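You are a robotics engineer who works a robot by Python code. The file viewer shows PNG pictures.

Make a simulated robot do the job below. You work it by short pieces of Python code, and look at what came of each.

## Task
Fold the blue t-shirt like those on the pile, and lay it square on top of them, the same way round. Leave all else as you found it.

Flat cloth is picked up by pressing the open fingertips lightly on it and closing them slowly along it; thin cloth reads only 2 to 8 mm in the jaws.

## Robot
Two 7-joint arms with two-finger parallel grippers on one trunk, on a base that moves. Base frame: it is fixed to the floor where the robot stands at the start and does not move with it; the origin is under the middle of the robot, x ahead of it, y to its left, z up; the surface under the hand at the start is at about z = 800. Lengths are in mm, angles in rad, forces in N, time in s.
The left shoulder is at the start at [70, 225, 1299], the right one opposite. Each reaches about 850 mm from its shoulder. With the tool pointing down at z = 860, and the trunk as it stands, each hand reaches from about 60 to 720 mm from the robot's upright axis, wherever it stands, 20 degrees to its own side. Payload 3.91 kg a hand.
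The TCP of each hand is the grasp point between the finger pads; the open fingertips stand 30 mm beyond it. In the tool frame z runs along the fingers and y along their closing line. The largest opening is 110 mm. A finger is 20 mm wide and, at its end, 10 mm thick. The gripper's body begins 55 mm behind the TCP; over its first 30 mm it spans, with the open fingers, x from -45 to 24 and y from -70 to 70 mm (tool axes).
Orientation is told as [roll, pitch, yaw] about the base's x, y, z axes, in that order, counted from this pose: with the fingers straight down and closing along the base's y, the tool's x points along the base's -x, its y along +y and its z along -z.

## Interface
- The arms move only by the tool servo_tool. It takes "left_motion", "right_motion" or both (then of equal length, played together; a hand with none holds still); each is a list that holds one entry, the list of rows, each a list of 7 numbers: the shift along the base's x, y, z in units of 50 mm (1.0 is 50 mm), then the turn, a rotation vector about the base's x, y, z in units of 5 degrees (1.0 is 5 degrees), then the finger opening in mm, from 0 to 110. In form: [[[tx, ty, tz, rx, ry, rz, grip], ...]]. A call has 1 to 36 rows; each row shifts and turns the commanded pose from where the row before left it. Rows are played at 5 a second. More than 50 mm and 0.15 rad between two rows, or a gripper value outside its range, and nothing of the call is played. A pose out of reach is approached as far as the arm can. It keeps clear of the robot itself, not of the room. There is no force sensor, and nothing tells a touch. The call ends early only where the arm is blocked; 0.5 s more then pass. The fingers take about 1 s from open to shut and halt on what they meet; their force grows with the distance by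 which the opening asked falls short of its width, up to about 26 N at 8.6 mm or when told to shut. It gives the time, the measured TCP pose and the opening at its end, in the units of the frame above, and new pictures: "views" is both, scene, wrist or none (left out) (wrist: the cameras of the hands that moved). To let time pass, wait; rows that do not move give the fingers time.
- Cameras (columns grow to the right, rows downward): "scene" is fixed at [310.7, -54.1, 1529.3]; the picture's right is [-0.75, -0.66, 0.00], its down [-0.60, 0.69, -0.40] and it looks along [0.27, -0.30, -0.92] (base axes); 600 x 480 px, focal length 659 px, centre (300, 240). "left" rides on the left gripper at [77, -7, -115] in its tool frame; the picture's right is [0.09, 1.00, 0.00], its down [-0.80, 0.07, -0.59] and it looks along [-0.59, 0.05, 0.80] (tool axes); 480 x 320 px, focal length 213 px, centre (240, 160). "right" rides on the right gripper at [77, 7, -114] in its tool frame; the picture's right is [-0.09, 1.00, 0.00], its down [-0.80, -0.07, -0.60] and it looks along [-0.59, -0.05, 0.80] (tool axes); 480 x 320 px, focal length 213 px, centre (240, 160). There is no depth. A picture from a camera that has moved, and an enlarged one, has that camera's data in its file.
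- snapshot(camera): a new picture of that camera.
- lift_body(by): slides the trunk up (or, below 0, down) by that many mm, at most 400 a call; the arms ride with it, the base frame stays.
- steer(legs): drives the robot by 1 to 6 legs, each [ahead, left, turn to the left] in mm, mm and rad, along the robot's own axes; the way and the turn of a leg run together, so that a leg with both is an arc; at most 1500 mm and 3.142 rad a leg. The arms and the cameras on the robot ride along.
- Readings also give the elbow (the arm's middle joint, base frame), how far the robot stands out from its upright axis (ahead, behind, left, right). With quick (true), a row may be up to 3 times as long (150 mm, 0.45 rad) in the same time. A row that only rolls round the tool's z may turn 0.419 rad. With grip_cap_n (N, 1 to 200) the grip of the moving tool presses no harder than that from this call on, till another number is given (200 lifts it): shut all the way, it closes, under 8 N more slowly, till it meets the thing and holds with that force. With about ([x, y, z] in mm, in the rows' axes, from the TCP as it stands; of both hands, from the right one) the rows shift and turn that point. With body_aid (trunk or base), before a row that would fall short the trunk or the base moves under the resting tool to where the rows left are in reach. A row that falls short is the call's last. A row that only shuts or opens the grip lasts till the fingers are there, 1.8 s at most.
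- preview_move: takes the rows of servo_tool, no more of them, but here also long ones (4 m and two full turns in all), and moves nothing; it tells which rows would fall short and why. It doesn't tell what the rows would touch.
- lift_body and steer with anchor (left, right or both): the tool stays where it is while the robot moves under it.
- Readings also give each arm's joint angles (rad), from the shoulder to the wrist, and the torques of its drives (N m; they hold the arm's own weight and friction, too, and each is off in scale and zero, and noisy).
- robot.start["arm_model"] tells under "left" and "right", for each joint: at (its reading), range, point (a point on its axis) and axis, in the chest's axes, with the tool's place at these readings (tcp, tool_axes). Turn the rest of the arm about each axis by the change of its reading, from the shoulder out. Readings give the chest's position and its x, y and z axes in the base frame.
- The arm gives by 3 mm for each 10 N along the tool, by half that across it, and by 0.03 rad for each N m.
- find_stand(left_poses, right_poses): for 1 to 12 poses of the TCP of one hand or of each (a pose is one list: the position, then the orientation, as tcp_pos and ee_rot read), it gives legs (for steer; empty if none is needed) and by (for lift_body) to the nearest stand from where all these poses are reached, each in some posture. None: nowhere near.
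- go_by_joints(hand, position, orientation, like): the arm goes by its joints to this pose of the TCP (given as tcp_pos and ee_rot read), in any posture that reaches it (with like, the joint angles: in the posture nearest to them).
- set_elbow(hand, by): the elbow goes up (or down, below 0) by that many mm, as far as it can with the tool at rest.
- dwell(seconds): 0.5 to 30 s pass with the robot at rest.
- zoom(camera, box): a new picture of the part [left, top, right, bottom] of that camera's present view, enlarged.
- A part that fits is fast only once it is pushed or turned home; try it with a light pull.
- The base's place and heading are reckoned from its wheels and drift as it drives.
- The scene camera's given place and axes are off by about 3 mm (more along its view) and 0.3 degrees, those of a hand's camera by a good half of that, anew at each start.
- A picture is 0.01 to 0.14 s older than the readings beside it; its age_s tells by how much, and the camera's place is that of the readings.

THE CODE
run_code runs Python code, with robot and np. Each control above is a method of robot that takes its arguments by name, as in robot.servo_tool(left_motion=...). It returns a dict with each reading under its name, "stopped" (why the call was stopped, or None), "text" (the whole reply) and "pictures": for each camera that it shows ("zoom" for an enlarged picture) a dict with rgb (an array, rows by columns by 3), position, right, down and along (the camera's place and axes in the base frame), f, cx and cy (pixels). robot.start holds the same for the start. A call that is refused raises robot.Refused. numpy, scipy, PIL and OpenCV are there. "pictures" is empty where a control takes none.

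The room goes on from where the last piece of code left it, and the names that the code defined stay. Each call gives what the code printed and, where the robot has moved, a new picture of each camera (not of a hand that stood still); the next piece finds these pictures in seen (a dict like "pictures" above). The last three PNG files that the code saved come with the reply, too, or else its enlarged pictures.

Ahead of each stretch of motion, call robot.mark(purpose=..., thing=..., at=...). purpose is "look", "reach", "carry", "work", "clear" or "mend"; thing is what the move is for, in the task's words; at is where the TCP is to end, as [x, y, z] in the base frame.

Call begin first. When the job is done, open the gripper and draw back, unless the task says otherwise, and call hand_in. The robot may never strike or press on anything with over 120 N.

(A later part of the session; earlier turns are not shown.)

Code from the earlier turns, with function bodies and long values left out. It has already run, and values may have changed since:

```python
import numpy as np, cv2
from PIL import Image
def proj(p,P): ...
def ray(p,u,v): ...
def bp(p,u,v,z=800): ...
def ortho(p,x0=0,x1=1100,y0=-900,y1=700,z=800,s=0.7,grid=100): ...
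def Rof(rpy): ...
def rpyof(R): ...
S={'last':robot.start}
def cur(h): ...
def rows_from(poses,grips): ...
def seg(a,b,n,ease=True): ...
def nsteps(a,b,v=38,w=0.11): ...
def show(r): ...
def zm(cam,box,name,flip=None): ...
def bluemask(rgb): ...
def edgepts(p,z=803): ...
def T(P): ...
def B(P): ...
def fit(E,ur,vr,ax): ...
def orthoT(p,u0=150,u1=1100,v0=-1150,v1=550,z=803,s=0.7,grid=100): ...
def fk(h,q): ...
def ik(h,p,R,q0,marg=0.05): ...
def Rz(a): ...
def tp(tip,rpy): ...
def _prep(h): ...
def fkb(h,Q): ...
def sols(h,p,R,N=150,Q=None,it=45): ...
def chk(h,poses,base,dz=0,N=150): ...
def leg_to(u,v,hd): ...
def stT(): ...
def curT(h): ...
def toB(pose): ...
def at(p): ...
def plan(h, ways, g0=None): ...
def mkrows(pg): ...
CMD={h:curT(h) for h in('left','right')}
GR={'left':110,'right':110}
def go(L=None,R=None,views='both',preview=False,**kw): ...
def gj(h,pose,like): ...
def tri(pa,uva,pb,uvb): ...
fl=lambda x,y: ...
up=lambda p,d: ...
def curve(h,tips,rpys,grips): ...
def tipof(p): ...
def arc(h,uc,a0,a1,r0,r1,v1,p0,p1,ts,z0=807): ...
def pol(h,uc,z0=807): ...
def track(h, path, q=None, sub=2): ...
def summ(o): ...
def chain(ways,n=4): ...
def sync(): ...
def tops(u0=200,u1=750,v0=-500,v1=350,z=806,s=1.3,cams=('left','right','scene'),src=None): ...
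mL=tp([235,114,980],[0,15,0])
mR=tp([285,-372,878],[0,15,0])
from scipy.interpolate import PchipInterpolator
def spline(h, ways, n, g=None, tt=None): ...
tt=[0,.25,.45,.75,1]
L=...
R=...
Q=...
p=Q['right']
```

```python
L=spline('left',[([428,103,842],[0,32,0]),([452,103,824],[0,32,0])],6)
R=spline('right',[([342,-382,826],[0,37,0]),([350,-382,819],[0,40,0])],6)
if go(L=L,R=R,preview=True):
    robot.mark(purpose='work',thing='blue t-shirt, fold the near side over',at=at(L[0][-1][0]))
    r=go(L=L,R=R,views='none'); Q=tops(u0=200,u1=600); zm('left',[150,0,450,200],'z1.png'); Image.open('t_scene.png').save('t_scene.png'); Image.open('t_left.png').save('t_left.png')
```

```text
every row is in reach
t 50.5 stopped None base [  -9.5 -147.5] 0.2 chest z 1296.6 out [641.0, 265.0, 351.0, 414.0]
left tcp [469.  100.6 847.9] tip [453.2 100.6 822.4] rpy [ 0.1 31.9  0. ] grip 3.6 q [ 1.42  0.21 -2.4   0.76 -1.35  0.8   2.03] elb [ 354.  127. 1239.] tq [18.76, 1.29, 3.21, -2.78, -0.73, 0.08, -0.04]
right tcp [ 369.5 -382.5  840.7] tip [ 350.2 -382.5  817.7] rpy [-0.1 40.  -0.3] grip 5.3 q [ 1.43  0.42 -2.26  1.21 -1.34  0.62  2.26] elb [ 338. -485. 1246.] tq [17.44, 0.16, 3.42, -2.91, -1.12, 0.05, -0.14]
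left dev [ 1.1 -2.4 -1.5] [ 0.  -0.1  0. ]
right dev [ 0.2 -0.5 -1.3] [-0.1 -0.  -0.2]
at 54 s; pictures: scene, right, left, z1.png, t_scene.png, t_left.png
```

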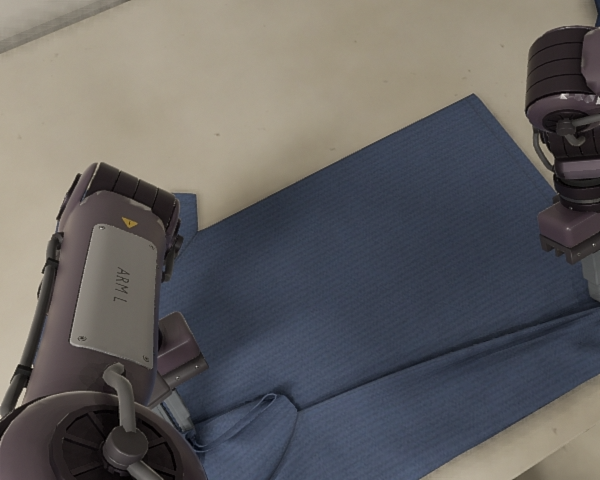

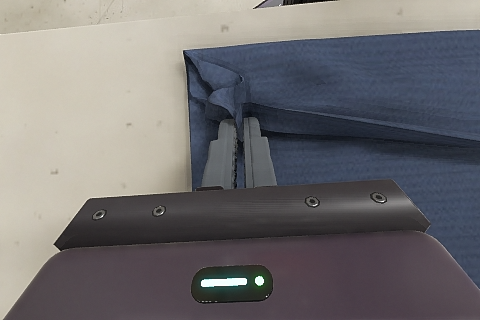

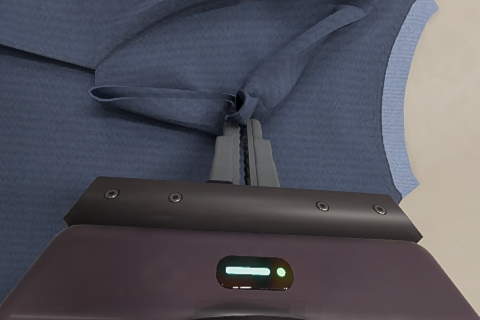

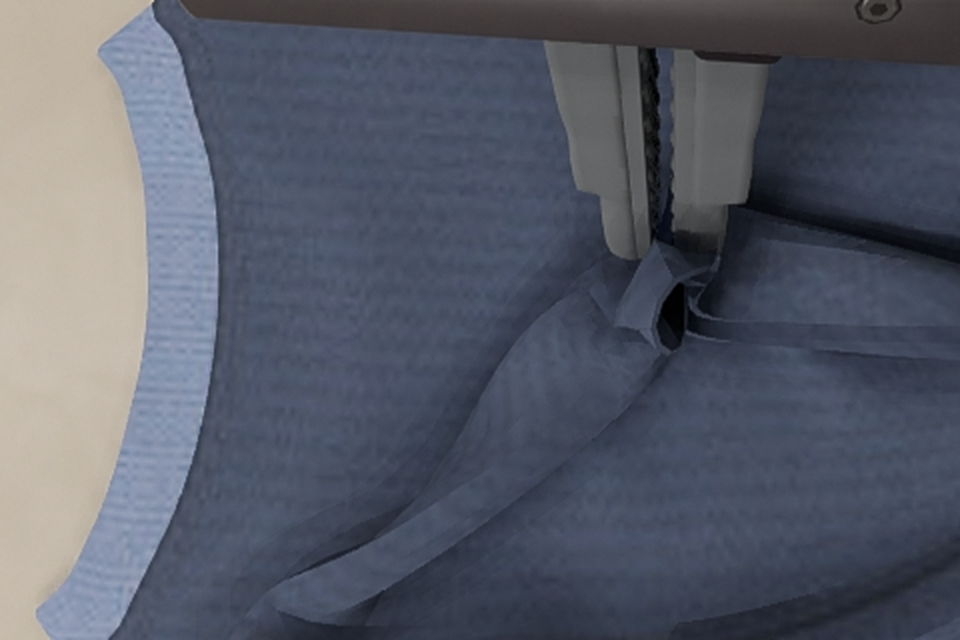

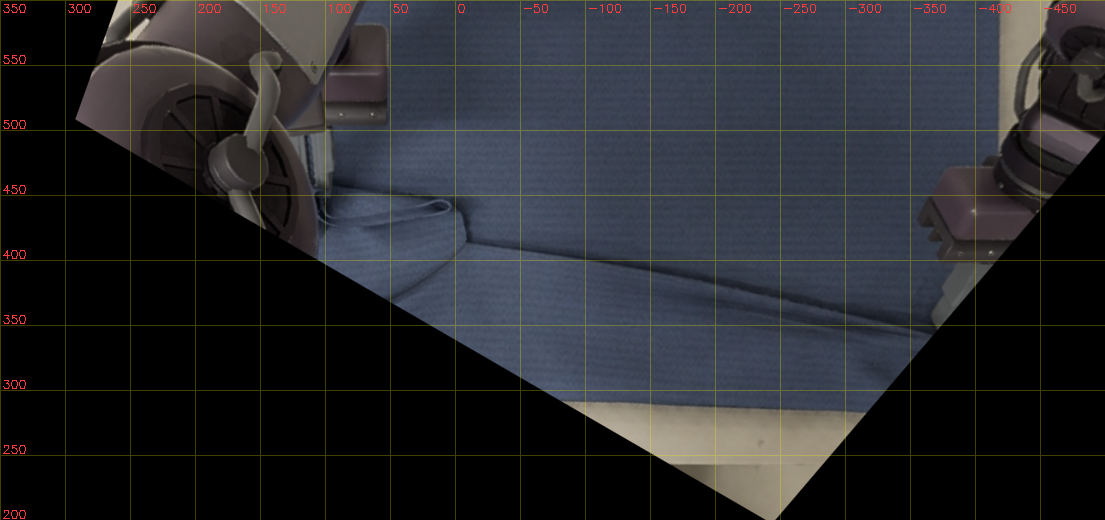

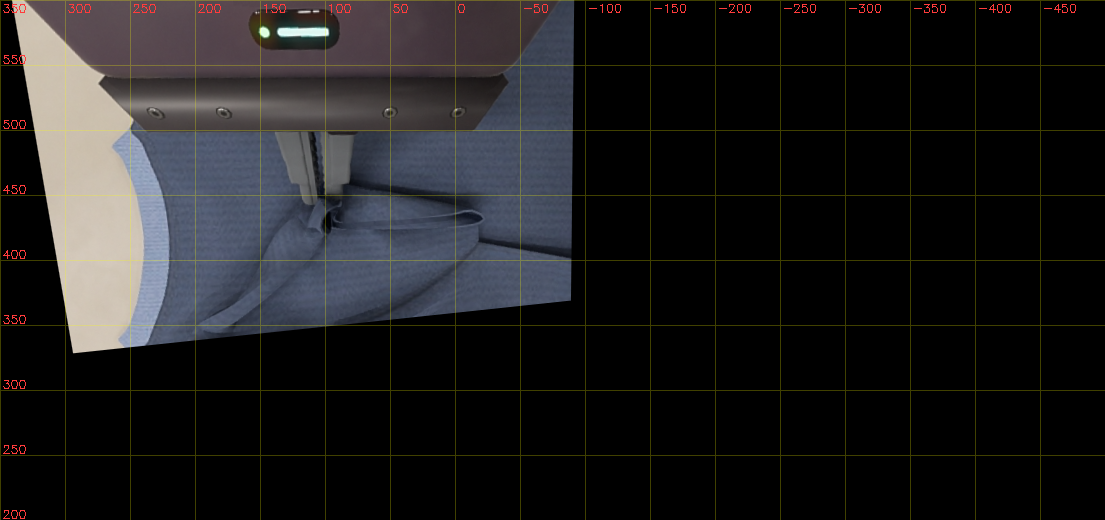

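```python
tt=[0,.27,.55,.8,1]
L=spline('left',[([385,98,895],[0,29,0]),([295,94,958],[0,24,0]),([210,92,945],[0,22,0]),([160,92,895],[0,22,0])],15,tt=tt)
R=spline('right',[([325,-381,850],[0,32,0]),([290,-380,874],[0,24,0]),([255,-380,866],[0,18,0]),([235,-380,845],[0,15,0])],15,tt=tt)
print(summ(track('left',[(p,(-9.5,-147.5,0.2),0) for p in L[0]])))
if go(L=L,R=R,preview=True):
    robot.mark(purpose='mend',thing='blue t-shirt, near fold line',at=at(L[0][-1][0]))
    r=go(L=L,R=R,views='none'); Q=tops(u0=150,u1=700,cams=('left','scene')); zm('left',[60,20,420,260],'z1.png')
```

```text
0.10(3) 0.16(5) 0.18(5) 0.20(5) 0.21(5) 0.21(5) 0.21(5) 0.20(5) 0.19(5) 0.19(5) 0.18(5) 0.17(4) 0.12(4) 0.11(4) 0.11(4) 0.12(4)
every row is in reach
t 57.7 stopped None base [  -9.4 -147.5] 0.2 chest z 1298.0 out [391.0, 265.0, 563.0, 543.0]
left tcp [173.9  91.8 921.9] tip [162.7  91.7 894.1] rpy [-0.3 21.9 -0.2] grip 3.5 q [ 1.64  1.13 -2.27  2.4  -1.23 -0.08  2.75] elb [ 204.  340. 1294.] tq [6.74, -0.08, 4.91, 3.11, -0.36, 0.38, -0.08]
right tcp [ 242.6 -379.9  875.4] tip [ 234.8 -379.9  846.4] rpy [-0.2 15.1 -0. ] grip 5.3 q [ 1.49  1.   -2.17  2.17 -1.14 -0.16  2.69] elb [ 238. -619. 1273.] tq [9.23, -0.81, 3.55, 0.12, -0.32, 0.01, -0.23]
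left dev [ 2.7 -0.2 -0.9] [-0.3 -0.1 -0.1]
right dev [-0.1  0.1  1.4] [-0.2  0.1  0. ]
at 58 s; pictures: scene, right, left, t_left.png, t_scene.png, z1.png
```

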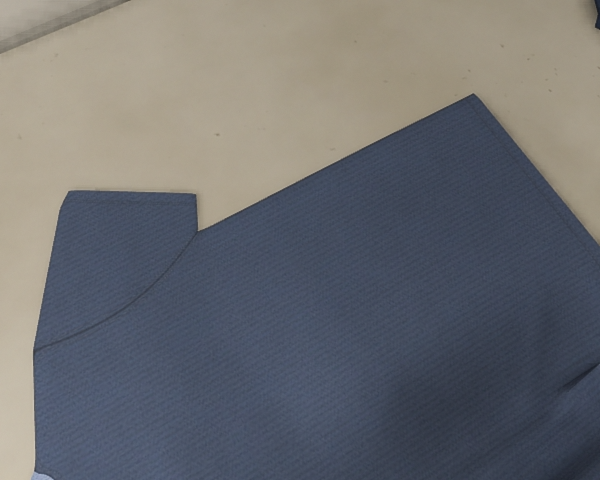

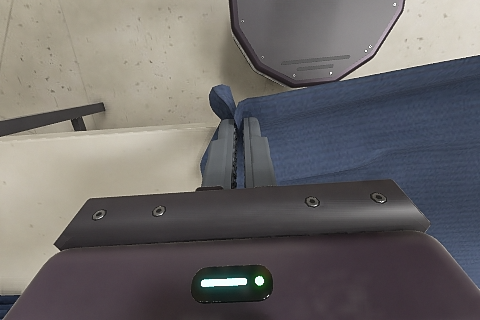

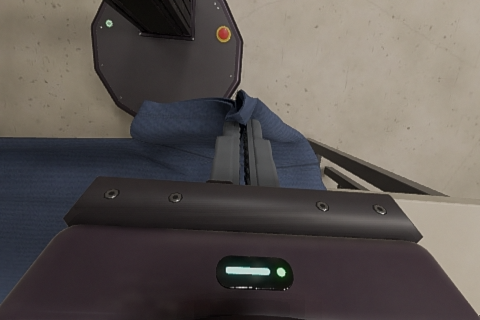

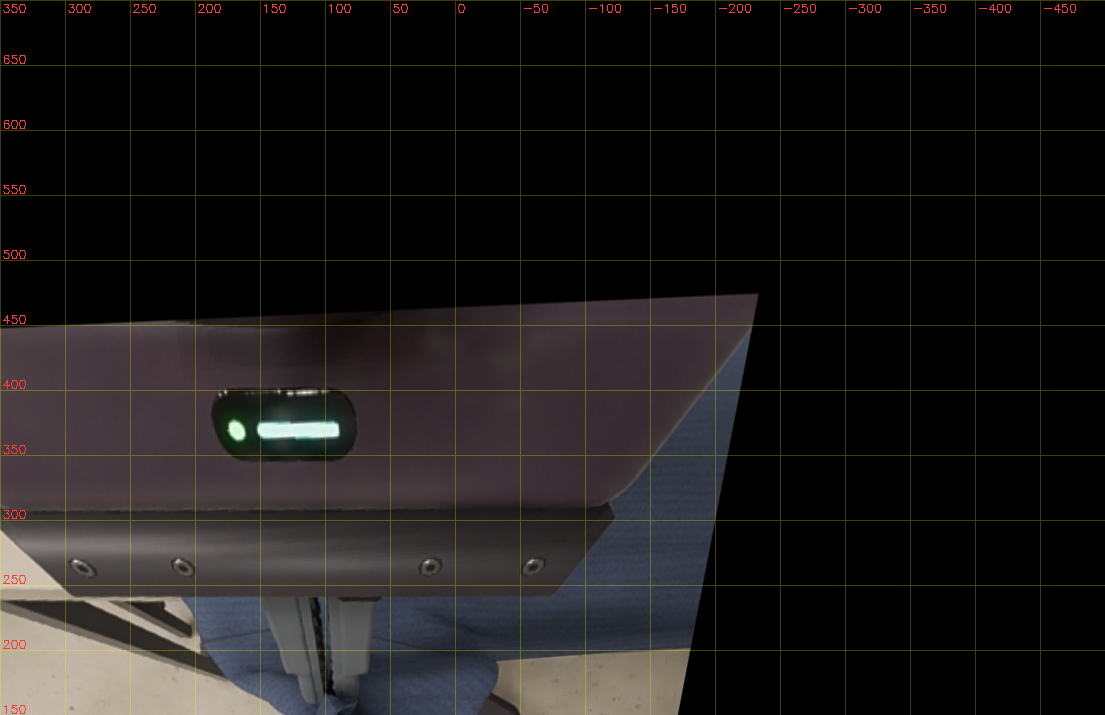

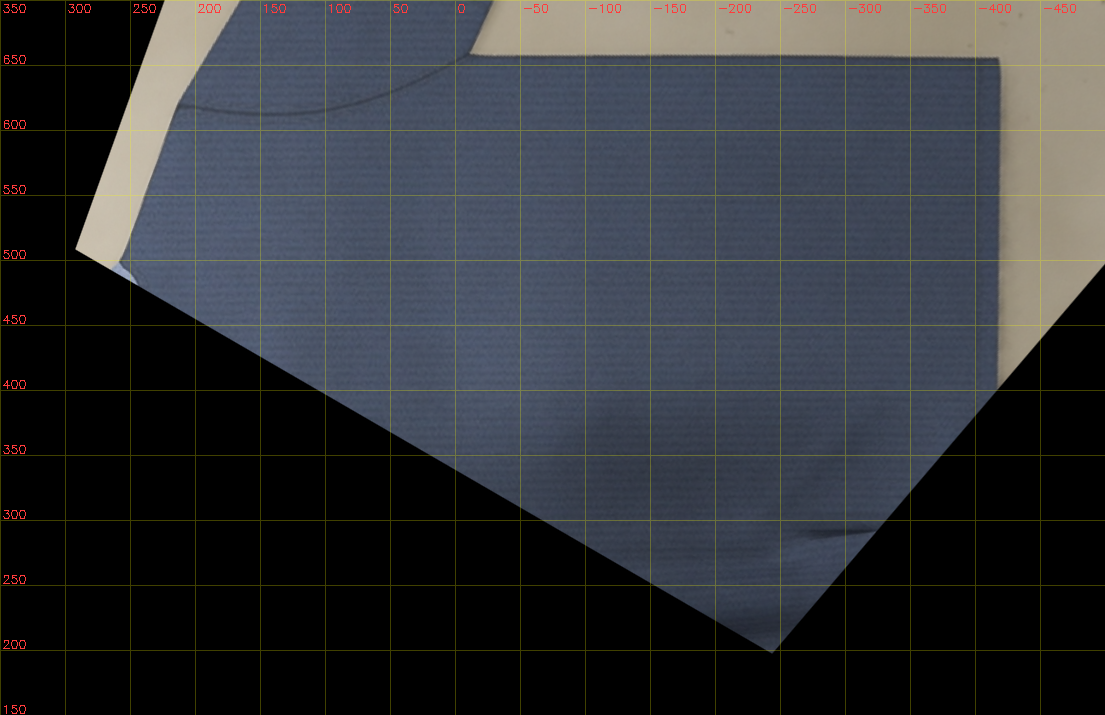

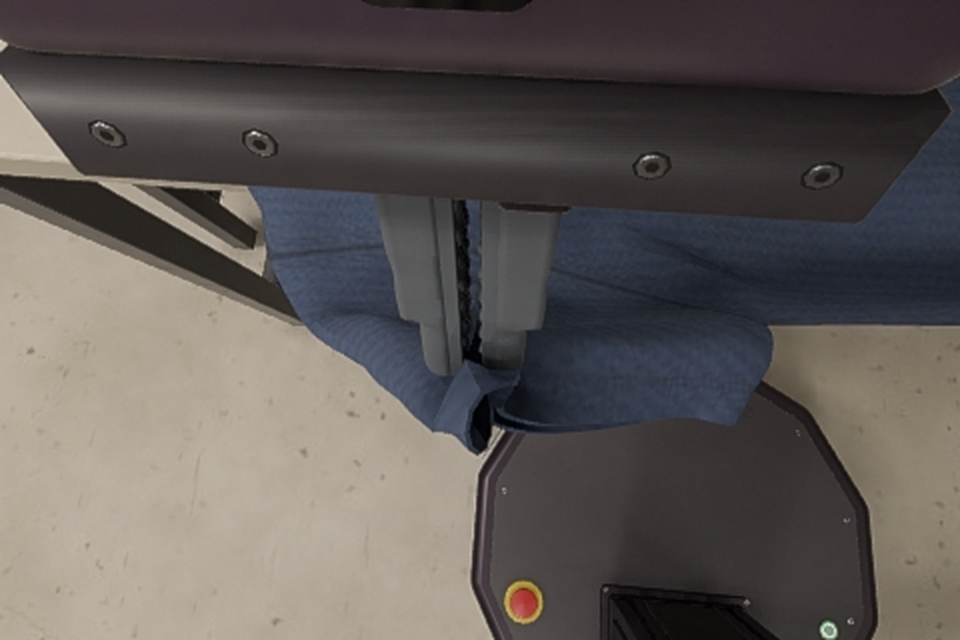

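```python
tt=[0,.22,.46,.72,1]
L=spline('left',[([215,95,935],[0,22,0]),([285,97,950],[0,25,0]),([345,97,905],[0,29,0]),([402,96,842],[0,33,0])],17,tt=tt)
R=spline('right',[([262,-381,866],[0,19,0]),([295,-381,868],[0,25,0]),([318,-381,848],[0,33,0]),([336,-381,826],[0,40,0])],17,tt=tt)
if go(L=L,R=R,preview=True):
    robot.mark(purpose='work',thing='blue t-shirt, fold the near side over',at=at(L[0][-1][0]))
    r=go(L=L,R=R,views='none'); Q=tops(u0=200,u1=550)
```

```text
every row is in reach
t 61.8 stopped None base [  -9.5 -147.5] 0.2 chest z 1296.7 out [598.0, 265.0, 418.0, 430.0]
left tcp [419.   95.6 865.7] tip [402.7  95.5 840.5] rpy [-0.2 32.8 -0.1] grip 3.5 q [ 1.52  0.43 -2.28  1.19 -1.31  0.61  2.24] elb [ 339.  188. 1274.] tq [17.96, 1.22, 6.24, -1.42, -0.83, 0.36, -0.05]
right tcp [ 356.6 -380.6  849.5] tip [ 337.4 -380.6  826.4] rpy [-0.1 39.8 -0.2] grip 5.3 q [ 1.45  0.48 -2.24  1.31 -1.33  0.58  2.31] elb [ 338. -499. 1254.] tq [17.07, -0.62, 3.89, -3.14, -1.08, 0.29, -0.23]
left dev [ 0.6 -0.4 -1.5] [-0.2 -0.2  0. ]
right dev [1.3 0.4 0.5] [-0.  -0.2 -0.2]
at 62 s; pictures: scene, right, left, t_left.png, t_right.png, t_scene.png
```

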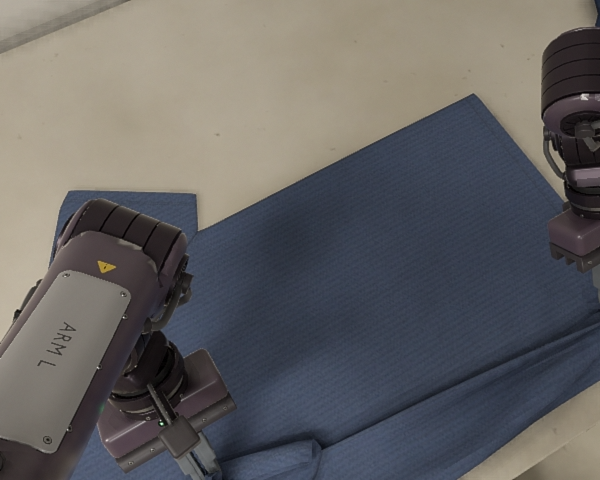

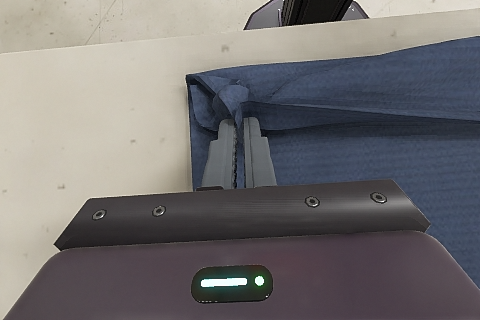

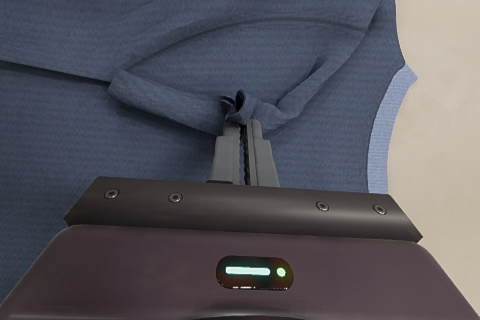

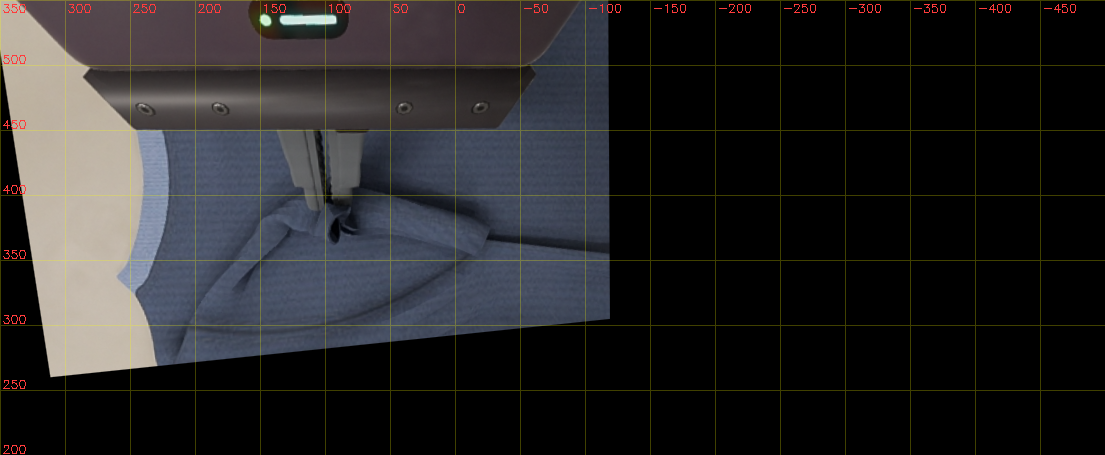

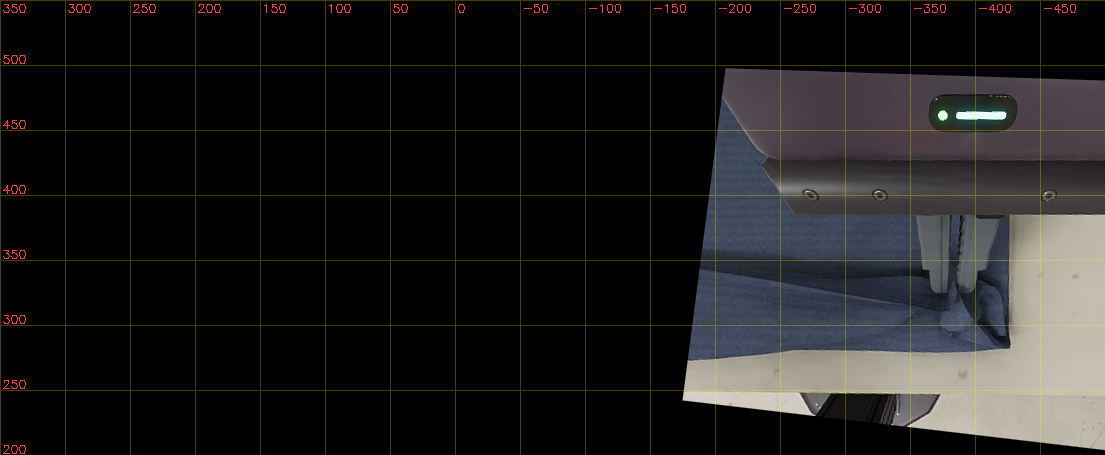

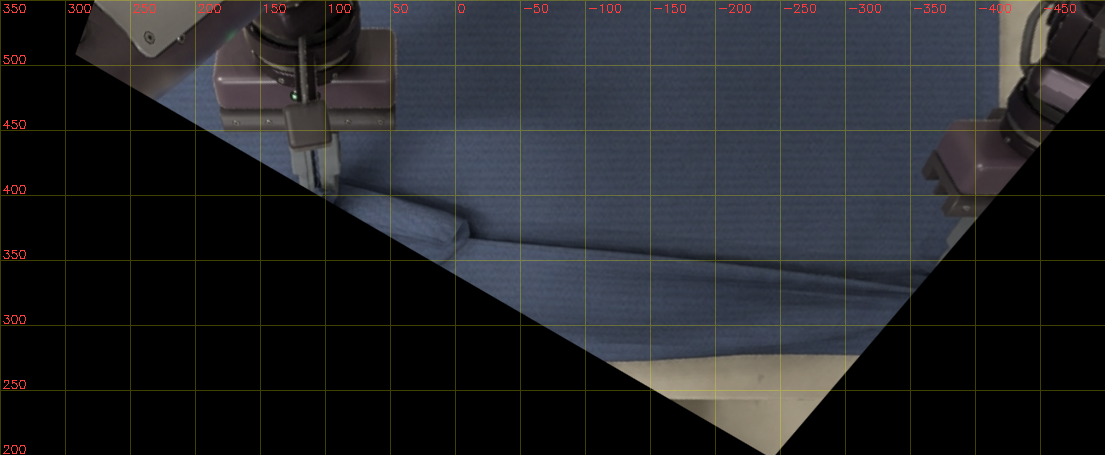

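```python
L=spline('left',[([428,91,822],[0,33,0])],4); R=spline('right',[([340,-381,819],[0,41,0])],4)
def hold(pg,n,g): 
    ps,gs=pg; return ps+[ps[-1]]*n, list(gs)+list(np.linspace(gs[-1],g,n+1)[1:])
L=hold(hold(L,5,40),2,40); R=hold(hold(R,5,40),2,40)
if go(L=L,R=R,preview=True):
    robot.mark(purpose='work',thing='blue t-shirt, lay the near flap down and let go',at=at(L[0][-1][0]))
    r=go(L=L,R=R,views='none'); Q=tops(u0=200,u1=550,cams=('scene',)); zm('left',[90,0,390,200],'z1.png'); zm('right',[150,30,360,170],'z2.png')
```

```text
every row is in reach
t 88.9 stopped None base [  -9.5 -147.5] 0.2 chest z 1296.7 out [623.0, 265.0, 375.0, 418.0]
left tcp [444.5  91.2 847. ] tip [428.1  91.1 821.9] rpy [-0.1 33.2 -0.1] grip 40.2 q [ 1.45  0.29 -2.34  0.93 -1.32  0.72  2.13] elb [ 351.  146. 1245.] tq [18.81, 0.81, 4.51, -1.9, -0.78, 0.36, -0.06]
right tcp [ 361.9 -380.3  840.4] tip [ 342.3 -380.3  817.7] rpy [-0.2 40.9 -0.4] grip 40.3 q [ 1.42  0.43 -2.26  1.23 -1.34  0.62  2.27] elb [ 340. -484. 1242.] tq [16.82, -0.52, 3.62, -2.88, -1.04, 0.3, -0.15]
left dev [ 0.2  0.2 -0.2] [-0.1  0.2 -0. ]
right dev [ 2.2  0.7 -1.2] [-0.1 -0.1 -0.3]
at 89 s; pictures: scene, right, left, t_scene.png, z1.png, z2.png
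```

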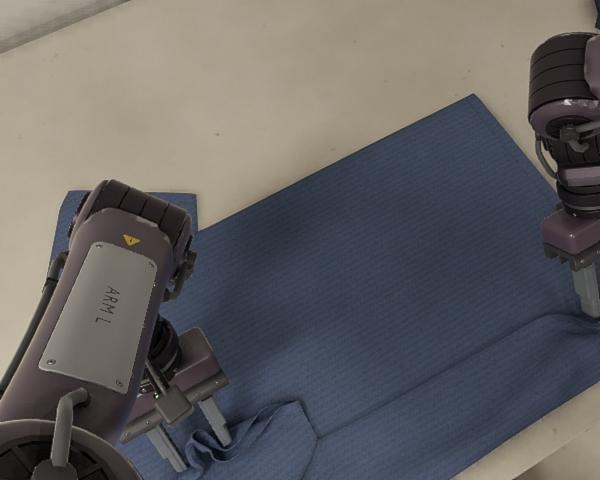

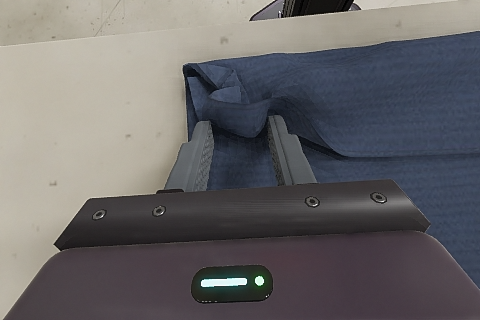

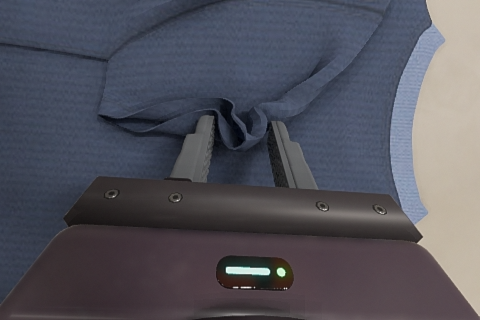

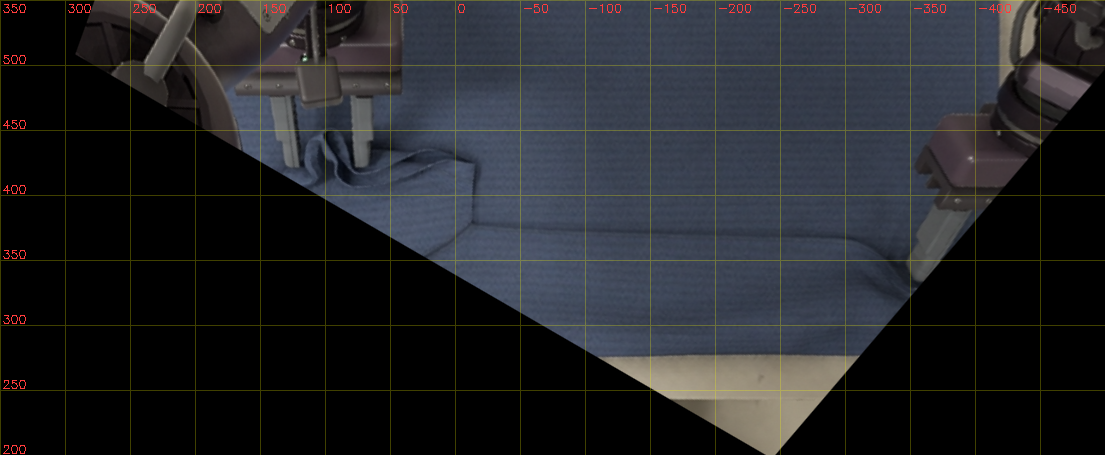

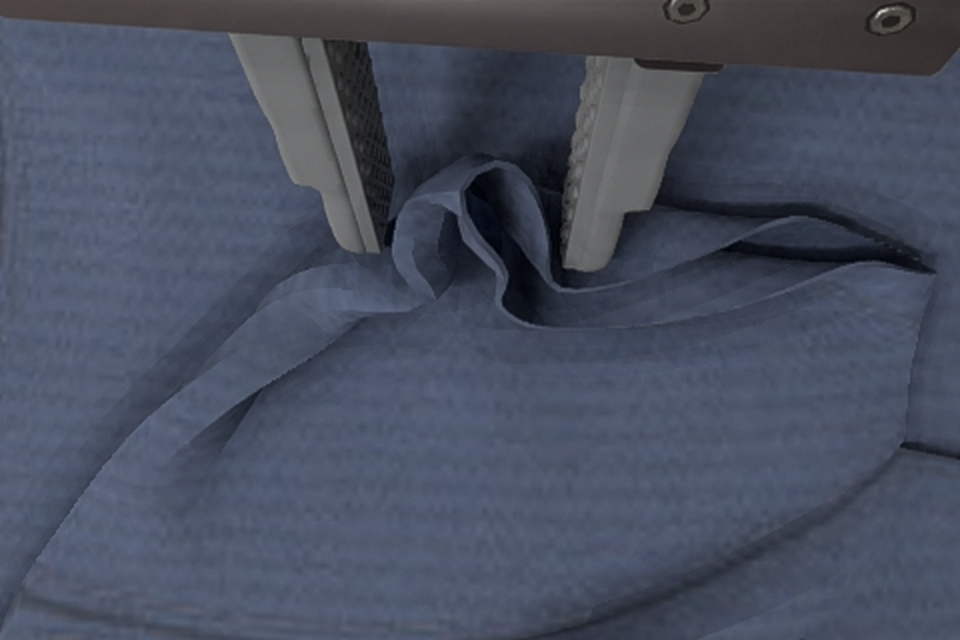

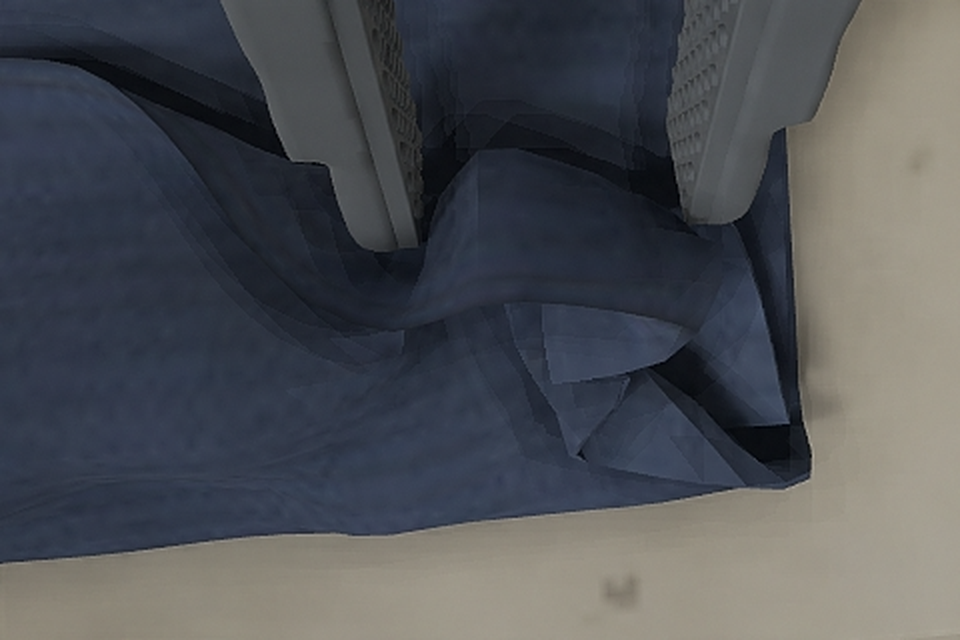

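```python
tt=[0,.5,1]
L=spline('left',[([478,91,828],[0,22,0]),([520,90,905],[0,8,0])],9,g=46,tt=tt); R=spline('right',[([390,-381,824],[0,30,0]),([425,-383,905],[0,12,0])],9,g=44,tt=tt)
if go(L=L,R=R,preview=True):
    robot.mark(purpose='clear',thing='blue t-shirt, near flap',at=at(L[0][-1][0]))
    r=go(L=L,R=R,views='both'); Q=r['pictures']
    for c in Q: Image.fromarray(orthoT(Q[c],200,850,-500,350,806,1.3,50)).save(f't_{c}.png')
```

```text
every row is in reach
t 92.7 stopped None base [  -9.5 -147.5] 0.2 chest z 1296.1 out [615.0, 265.0, 446.0, 495.0]
left tcp [524.4  89.1 935. ] tip [520.2  89.2 905.3] rpy [ 0.1  8.1 -0.1] grip 46.4 q [ 1.73  0.54 -2.2   1.34 -1.16  0.35  2.36] elb [ 326.  216. 1326.] tq [17.73, -0.87, 7.09, -1.93, -0.34, 0.28, -0.12]
right tcp [ 432.1 -385.3  933.6] tip [ 425.8 -385.3  904.3] rpy [ 0.1 12.   0.1] grip 43.3 q [ 1.73  0.74 -2.13  1.7  -1.23  0.22  2.49] elb [ 294. -564. 1324.] tq [15.5, -1.83, 5.87, -2.94, -0.33, 0.06, -0.17]
left dev [ 0.2 -0.9  0.3] [ 0.1  0.1 -0.1]
right dev [ 0.8 -2.3 -0.7] [0.1 0.  0.1]
at 93 s; pictures: scene, right, left, t_scene.png, t_right.png, t_left.png
```

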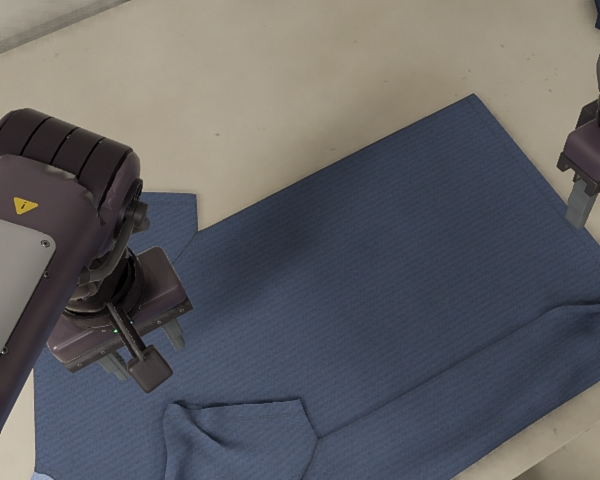

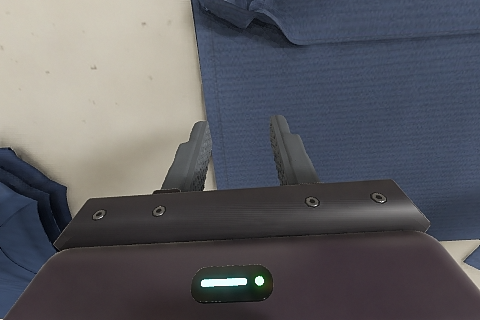

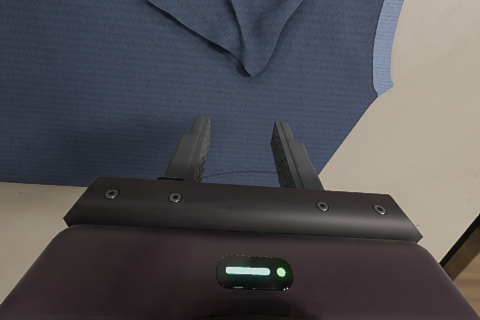

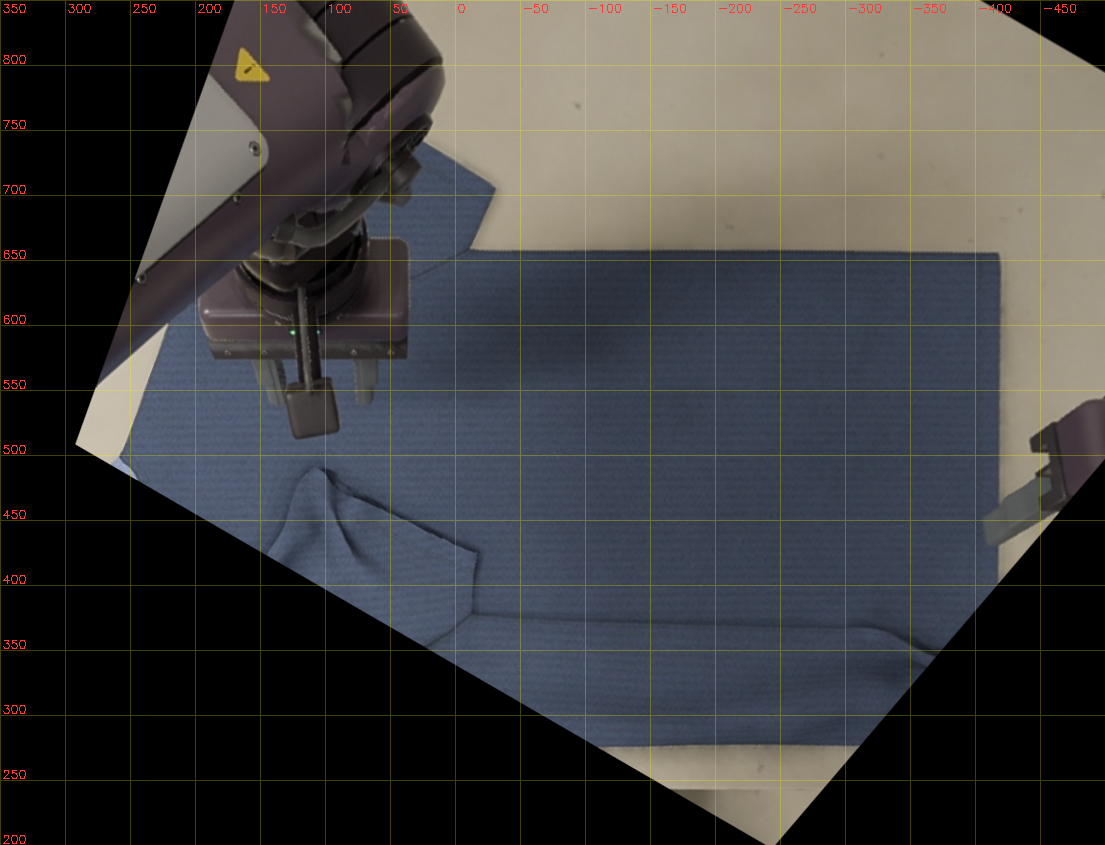

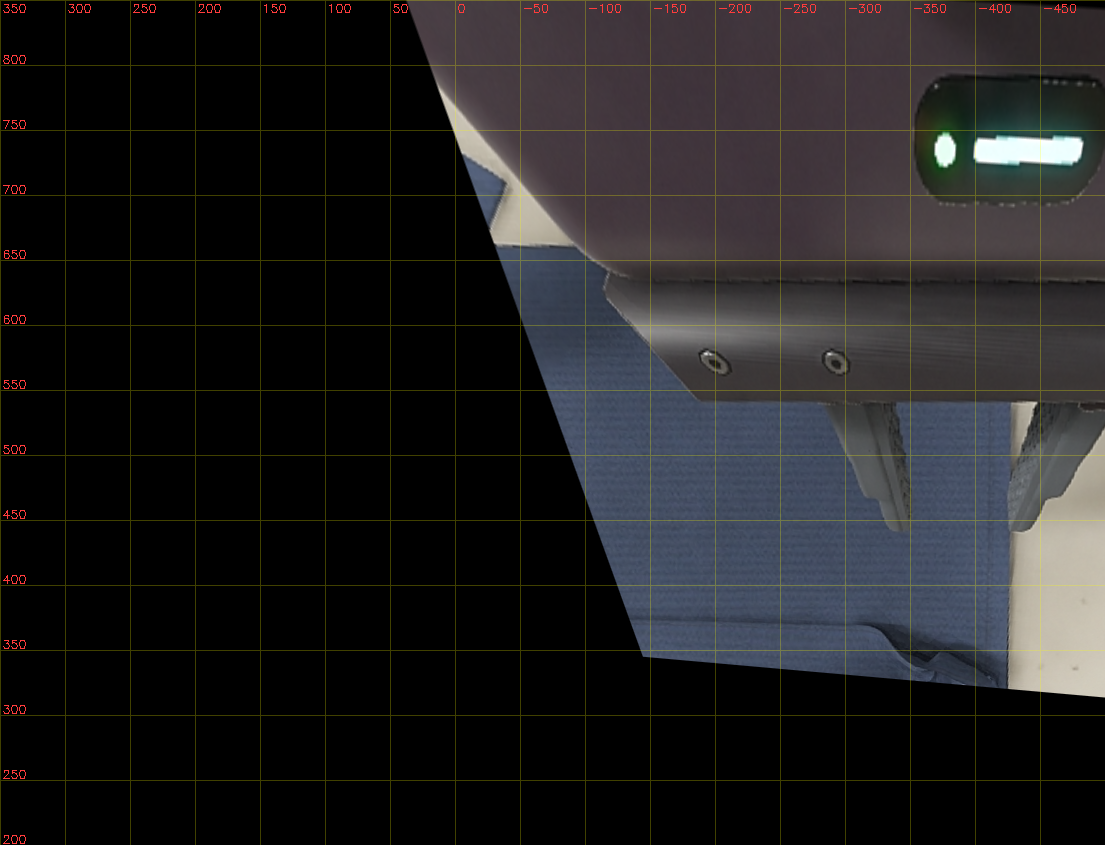

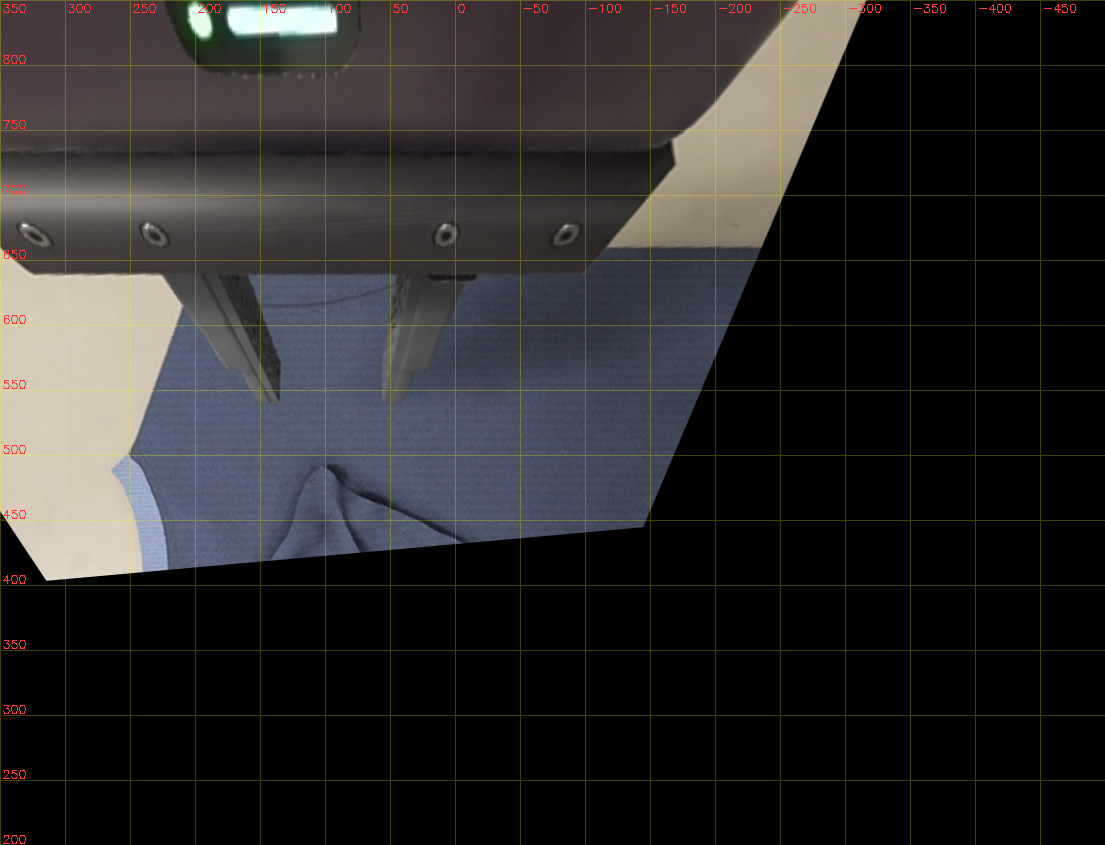

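```python
def farpath(tl,tr):
    Lw=[tp([740,88,804],[0,tl,0]),tp([700,90,850],[0,tl*.7,0]),tp([610,95,935],[0,0,0]),tp([540,97,955],[0,-15,0]),tp([478,97,910],[0,-30,0]),tp([398,91,830],[0,-42,0])]
    Rw=[tp([631,-388,804],[0,tr,0]),tp([600,-384,835],[0,tr*.7,0]),tp([565,-384,866],[0,0,0]),tp([535,-384,868],[0,-15,0]),tp([510,-384,848],[0,-30,0]),tp([488,-386,820],[0,-42,0])]
    return Lw,Rw
for ub in(170,200):
    for tl in(10,20):
        Lw,Rw=farpath(tl,25)
        for h,w in(('left',Lw),('right',Rw)):
            st=(CMD[h][0]+[ub+9.5,0,0],CMD[h][1])
            print(ub,tl,h,summ(track(h,[(p,(ub,-150,0),0) for p in chain([st]+w,2)])))
```

```text
170 10 left 0.30(5) 0.32(5) 0.32(5) 0.34(5) 0.35(5) 0.34(5) 0.30(5) 0.29(5) 0.14(4) 0.02(4) 0.00(4)!25 0.07(4) 0.12(5)
170 10 right 0.29(5) 0.29(5) 0.25(5) 0.30(5) 0.32(5) 0.34(5) 0.36(5) 0.39(5) 0.30(4) 0.23(4) 0.19(4) 0.24(4) 0.32(4)
170 20 left 0.30(5) 0.26(5) 0.00(3)!140 0.19(3) 0.29(5) 0.32(5) 0.30(5) 0.29(5) 0.14(4) 0.02(4) 0.00(4)!25 0.07(4) 0.12(5)
170 20 right 0.29(5) 0.29(5) 0.25(5) 0.30(5) 0.32(5) 0.34(5) 0.36(5) 0.39(5) 0.30(4) 0.23(4) 0.19(4) 0.24(4) 0.32(4)
200 10 left 0.30(5) 0.33(5) 0.35(5) 0.36(5) 0.35(5) 0.33(5) 0.29(5) 0.26(4) 0.04(4) 0.00(4)!31 0.00(4)!55 0.06(4) 0.06(5)
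200 10 right 0.29(5) 0.30(5) 0.28(5) 0.31(5) 0.32(5) 0.34(5) 0.35(5) 0.33(4) 0.21(4) 0.16(4) 0.14(4) 0.21(4) 0.31(4)
200 20 left 0.30(5) 0.28(5) 0.00(3)!5 0.27(5) 0.30(5) 0.32(5) 0.29(5) 0.26(4) 0.04(4) 0.00(4)!31 0.00(4)!55 0.06(4) 0.06(5)
200 20 right 0.29(5) 0.30(5) 0.28(5) 0.31(5) 0.32(5) 0.34(5) 0.35(5) 0.33(4) 0.21(4) 0.16(4) 0.14(4) 0.21(4) 0.31(4)
at 93 s; pictures: none, as the robot has not moved
```

```python
def farpath(tl,tr):
    Lw=[tp([740,88,804],[0,tl,0]),tp([700,90,850],[0,tl,0]),tp([610,95,935],[0,tl*.7,0]),tp([540,97,955],[0,0,0]),tp([478,97,910],[0,-12,0]),tp([425,94,850],[0,-28,0]),tp([398,91,830],[0,-40,0])]
    Rw=[tp([631,-388,804],[0,tr,0]),tp([600,-384,835],[0,tr*.7,0]),tp([565,-384,866],[0,5,0]),tp([535,-384,868],[0,-10,0]),tp([510,-384,848],[0,-25,0]),tp([488,-386,820],[0,-42,0])]
    return Lw,Rw
for ub,vb in((160,-150),(180,-150),(180,-210),(190,-230)):
    for tl in(12,):
        Lw,Rw=farpath(tl,25)
        for h,w in(('left',Lw),('right',Rw)):
            st=(CMD[h][0]+[ub+9.5,vb+147.5,0],CMD[h][1])
            print(ub,vb,tl,h,summ(track(h,[(p,(ub,vb,0),0) for p in chain([st]+w,2)])))
```

```text
160 -150 12 left 0.30(5) 0.31(5) 0.08(3) 0.29(5) 0.30(5) 0.30(5) 0.28(5) 0.27(5) 0.25(5) 0.21(4) 0.10(4) 0.04(4) 0.08(4) 0.15(4) 0.24(4)
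160 -150 12 right 0.29(5) 0.29(5) 0.24(5) 0.29(5) 0.31(5) 0.34(5) 0.34(5) 0.37(5) 0.37(4) 0.29(4) 0.23(4) 0.24(4) 0.33(4)
180 -150 12 left 0.30(5) 0.31(5) 0.31(5) 0.31(5) 0.31(5) 0.31(5) 0.27(5) 0.26(5) 0.23(5) 0.15(4) 0.04(4) 0.00(4) 0.07(4) 0.14(4) 0.20(5)
180 -150 12 right 0.29(5) 0.29(5) 0.26(5) 0.30(5) 0.32(5) 0.33(5) 0.34(5) 0.36(5) 0.32(4) 0.24(4) 0.18(4) 0.21(4) 0.32(4)
180 -210 12 left 0.30(5) 0.31(5) 0.30(5) 0.30(5) 0.30(5) 0.28(5) 0.23(5) 0.21(5) 0.17(5) 0.19(4) 0.08(4) 0.04(4) 0.10(4) 0.16(4) 0.26(4)
180 -210 12 right 0.29(5) 0.30(5) 0.28(5) 0.31(5) 0.33(5) 0.33(5) 0.28(7) 0.24(7) 0.22(7) 0.27(4) 0.22(4) 0.11(3) 0.05(5)
190 -230 12 left 0.30(5) 0.31(5) 0.30(5) 0.30(5) 0.30(5) 0.27(5) 0.21(5) 0.18(5) 0.13(5) 0.19(4) 0.08(4) 0.05(4) 0.11(4) 0.18(4) 0.28(4)
190 -230 12 right 0.29(5) 0.31(5) 0.29(5) 0.32(5) 0.33(5) 0.30(7) 0.22(7) 0.17(7) 0.13(7) 0.20(7) 0.22(4) 0.00(3)!5 0.00(3)!55
at 93 s; pictures: none, as the robot has not moved
```

```python
robot.mark(purpose='reach',thing='blue t-shirt, far sleeve and hem corner',at=at([700,90,935]))
r=robot.steer(legs=[leg_to(165,-149,0)]); S['last']=r; stT(); sync()
Q=tops(u0=520,u1=850,v0=-500,v1=300,z=804,s=1.5)
```

```text
t 95.0 stopped None base [ 166.4 -155.3] -0.1 chest z 1296.9 out [616.0, 265.0, 446.0, 495.0]
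left tcp [701.7  83.7 933.6] tip [697.4  83.7 903.9] rpy [ 0.1  8.1 -0.5] grip 46.4 q [ 1.73  0.54 -2.2   1.34 -1.16  0.35  2.36] elb [ 505.  212. 1326.] tq [18.48, 0.3, 7.57, -1.45, -0.31, 0.14, -0.02]
right tcp [ 605.5 -389.2  933.4] tip [ 599.1 -389.1  904.1] rpy [ 0.2 12.2 -0.2] grip 43.3 q [ 1.73  0.74 -2.13  1.7  -1.23  0.22  2.49] elb [ 467. -571. 1322.] tq [16.24, -1.17, 5.97, -2.59, -0.41, -0.03, -0.12]
at 95 s; pictures: scene, right, left, t_left.png, t_right.png, t_scene.png
```

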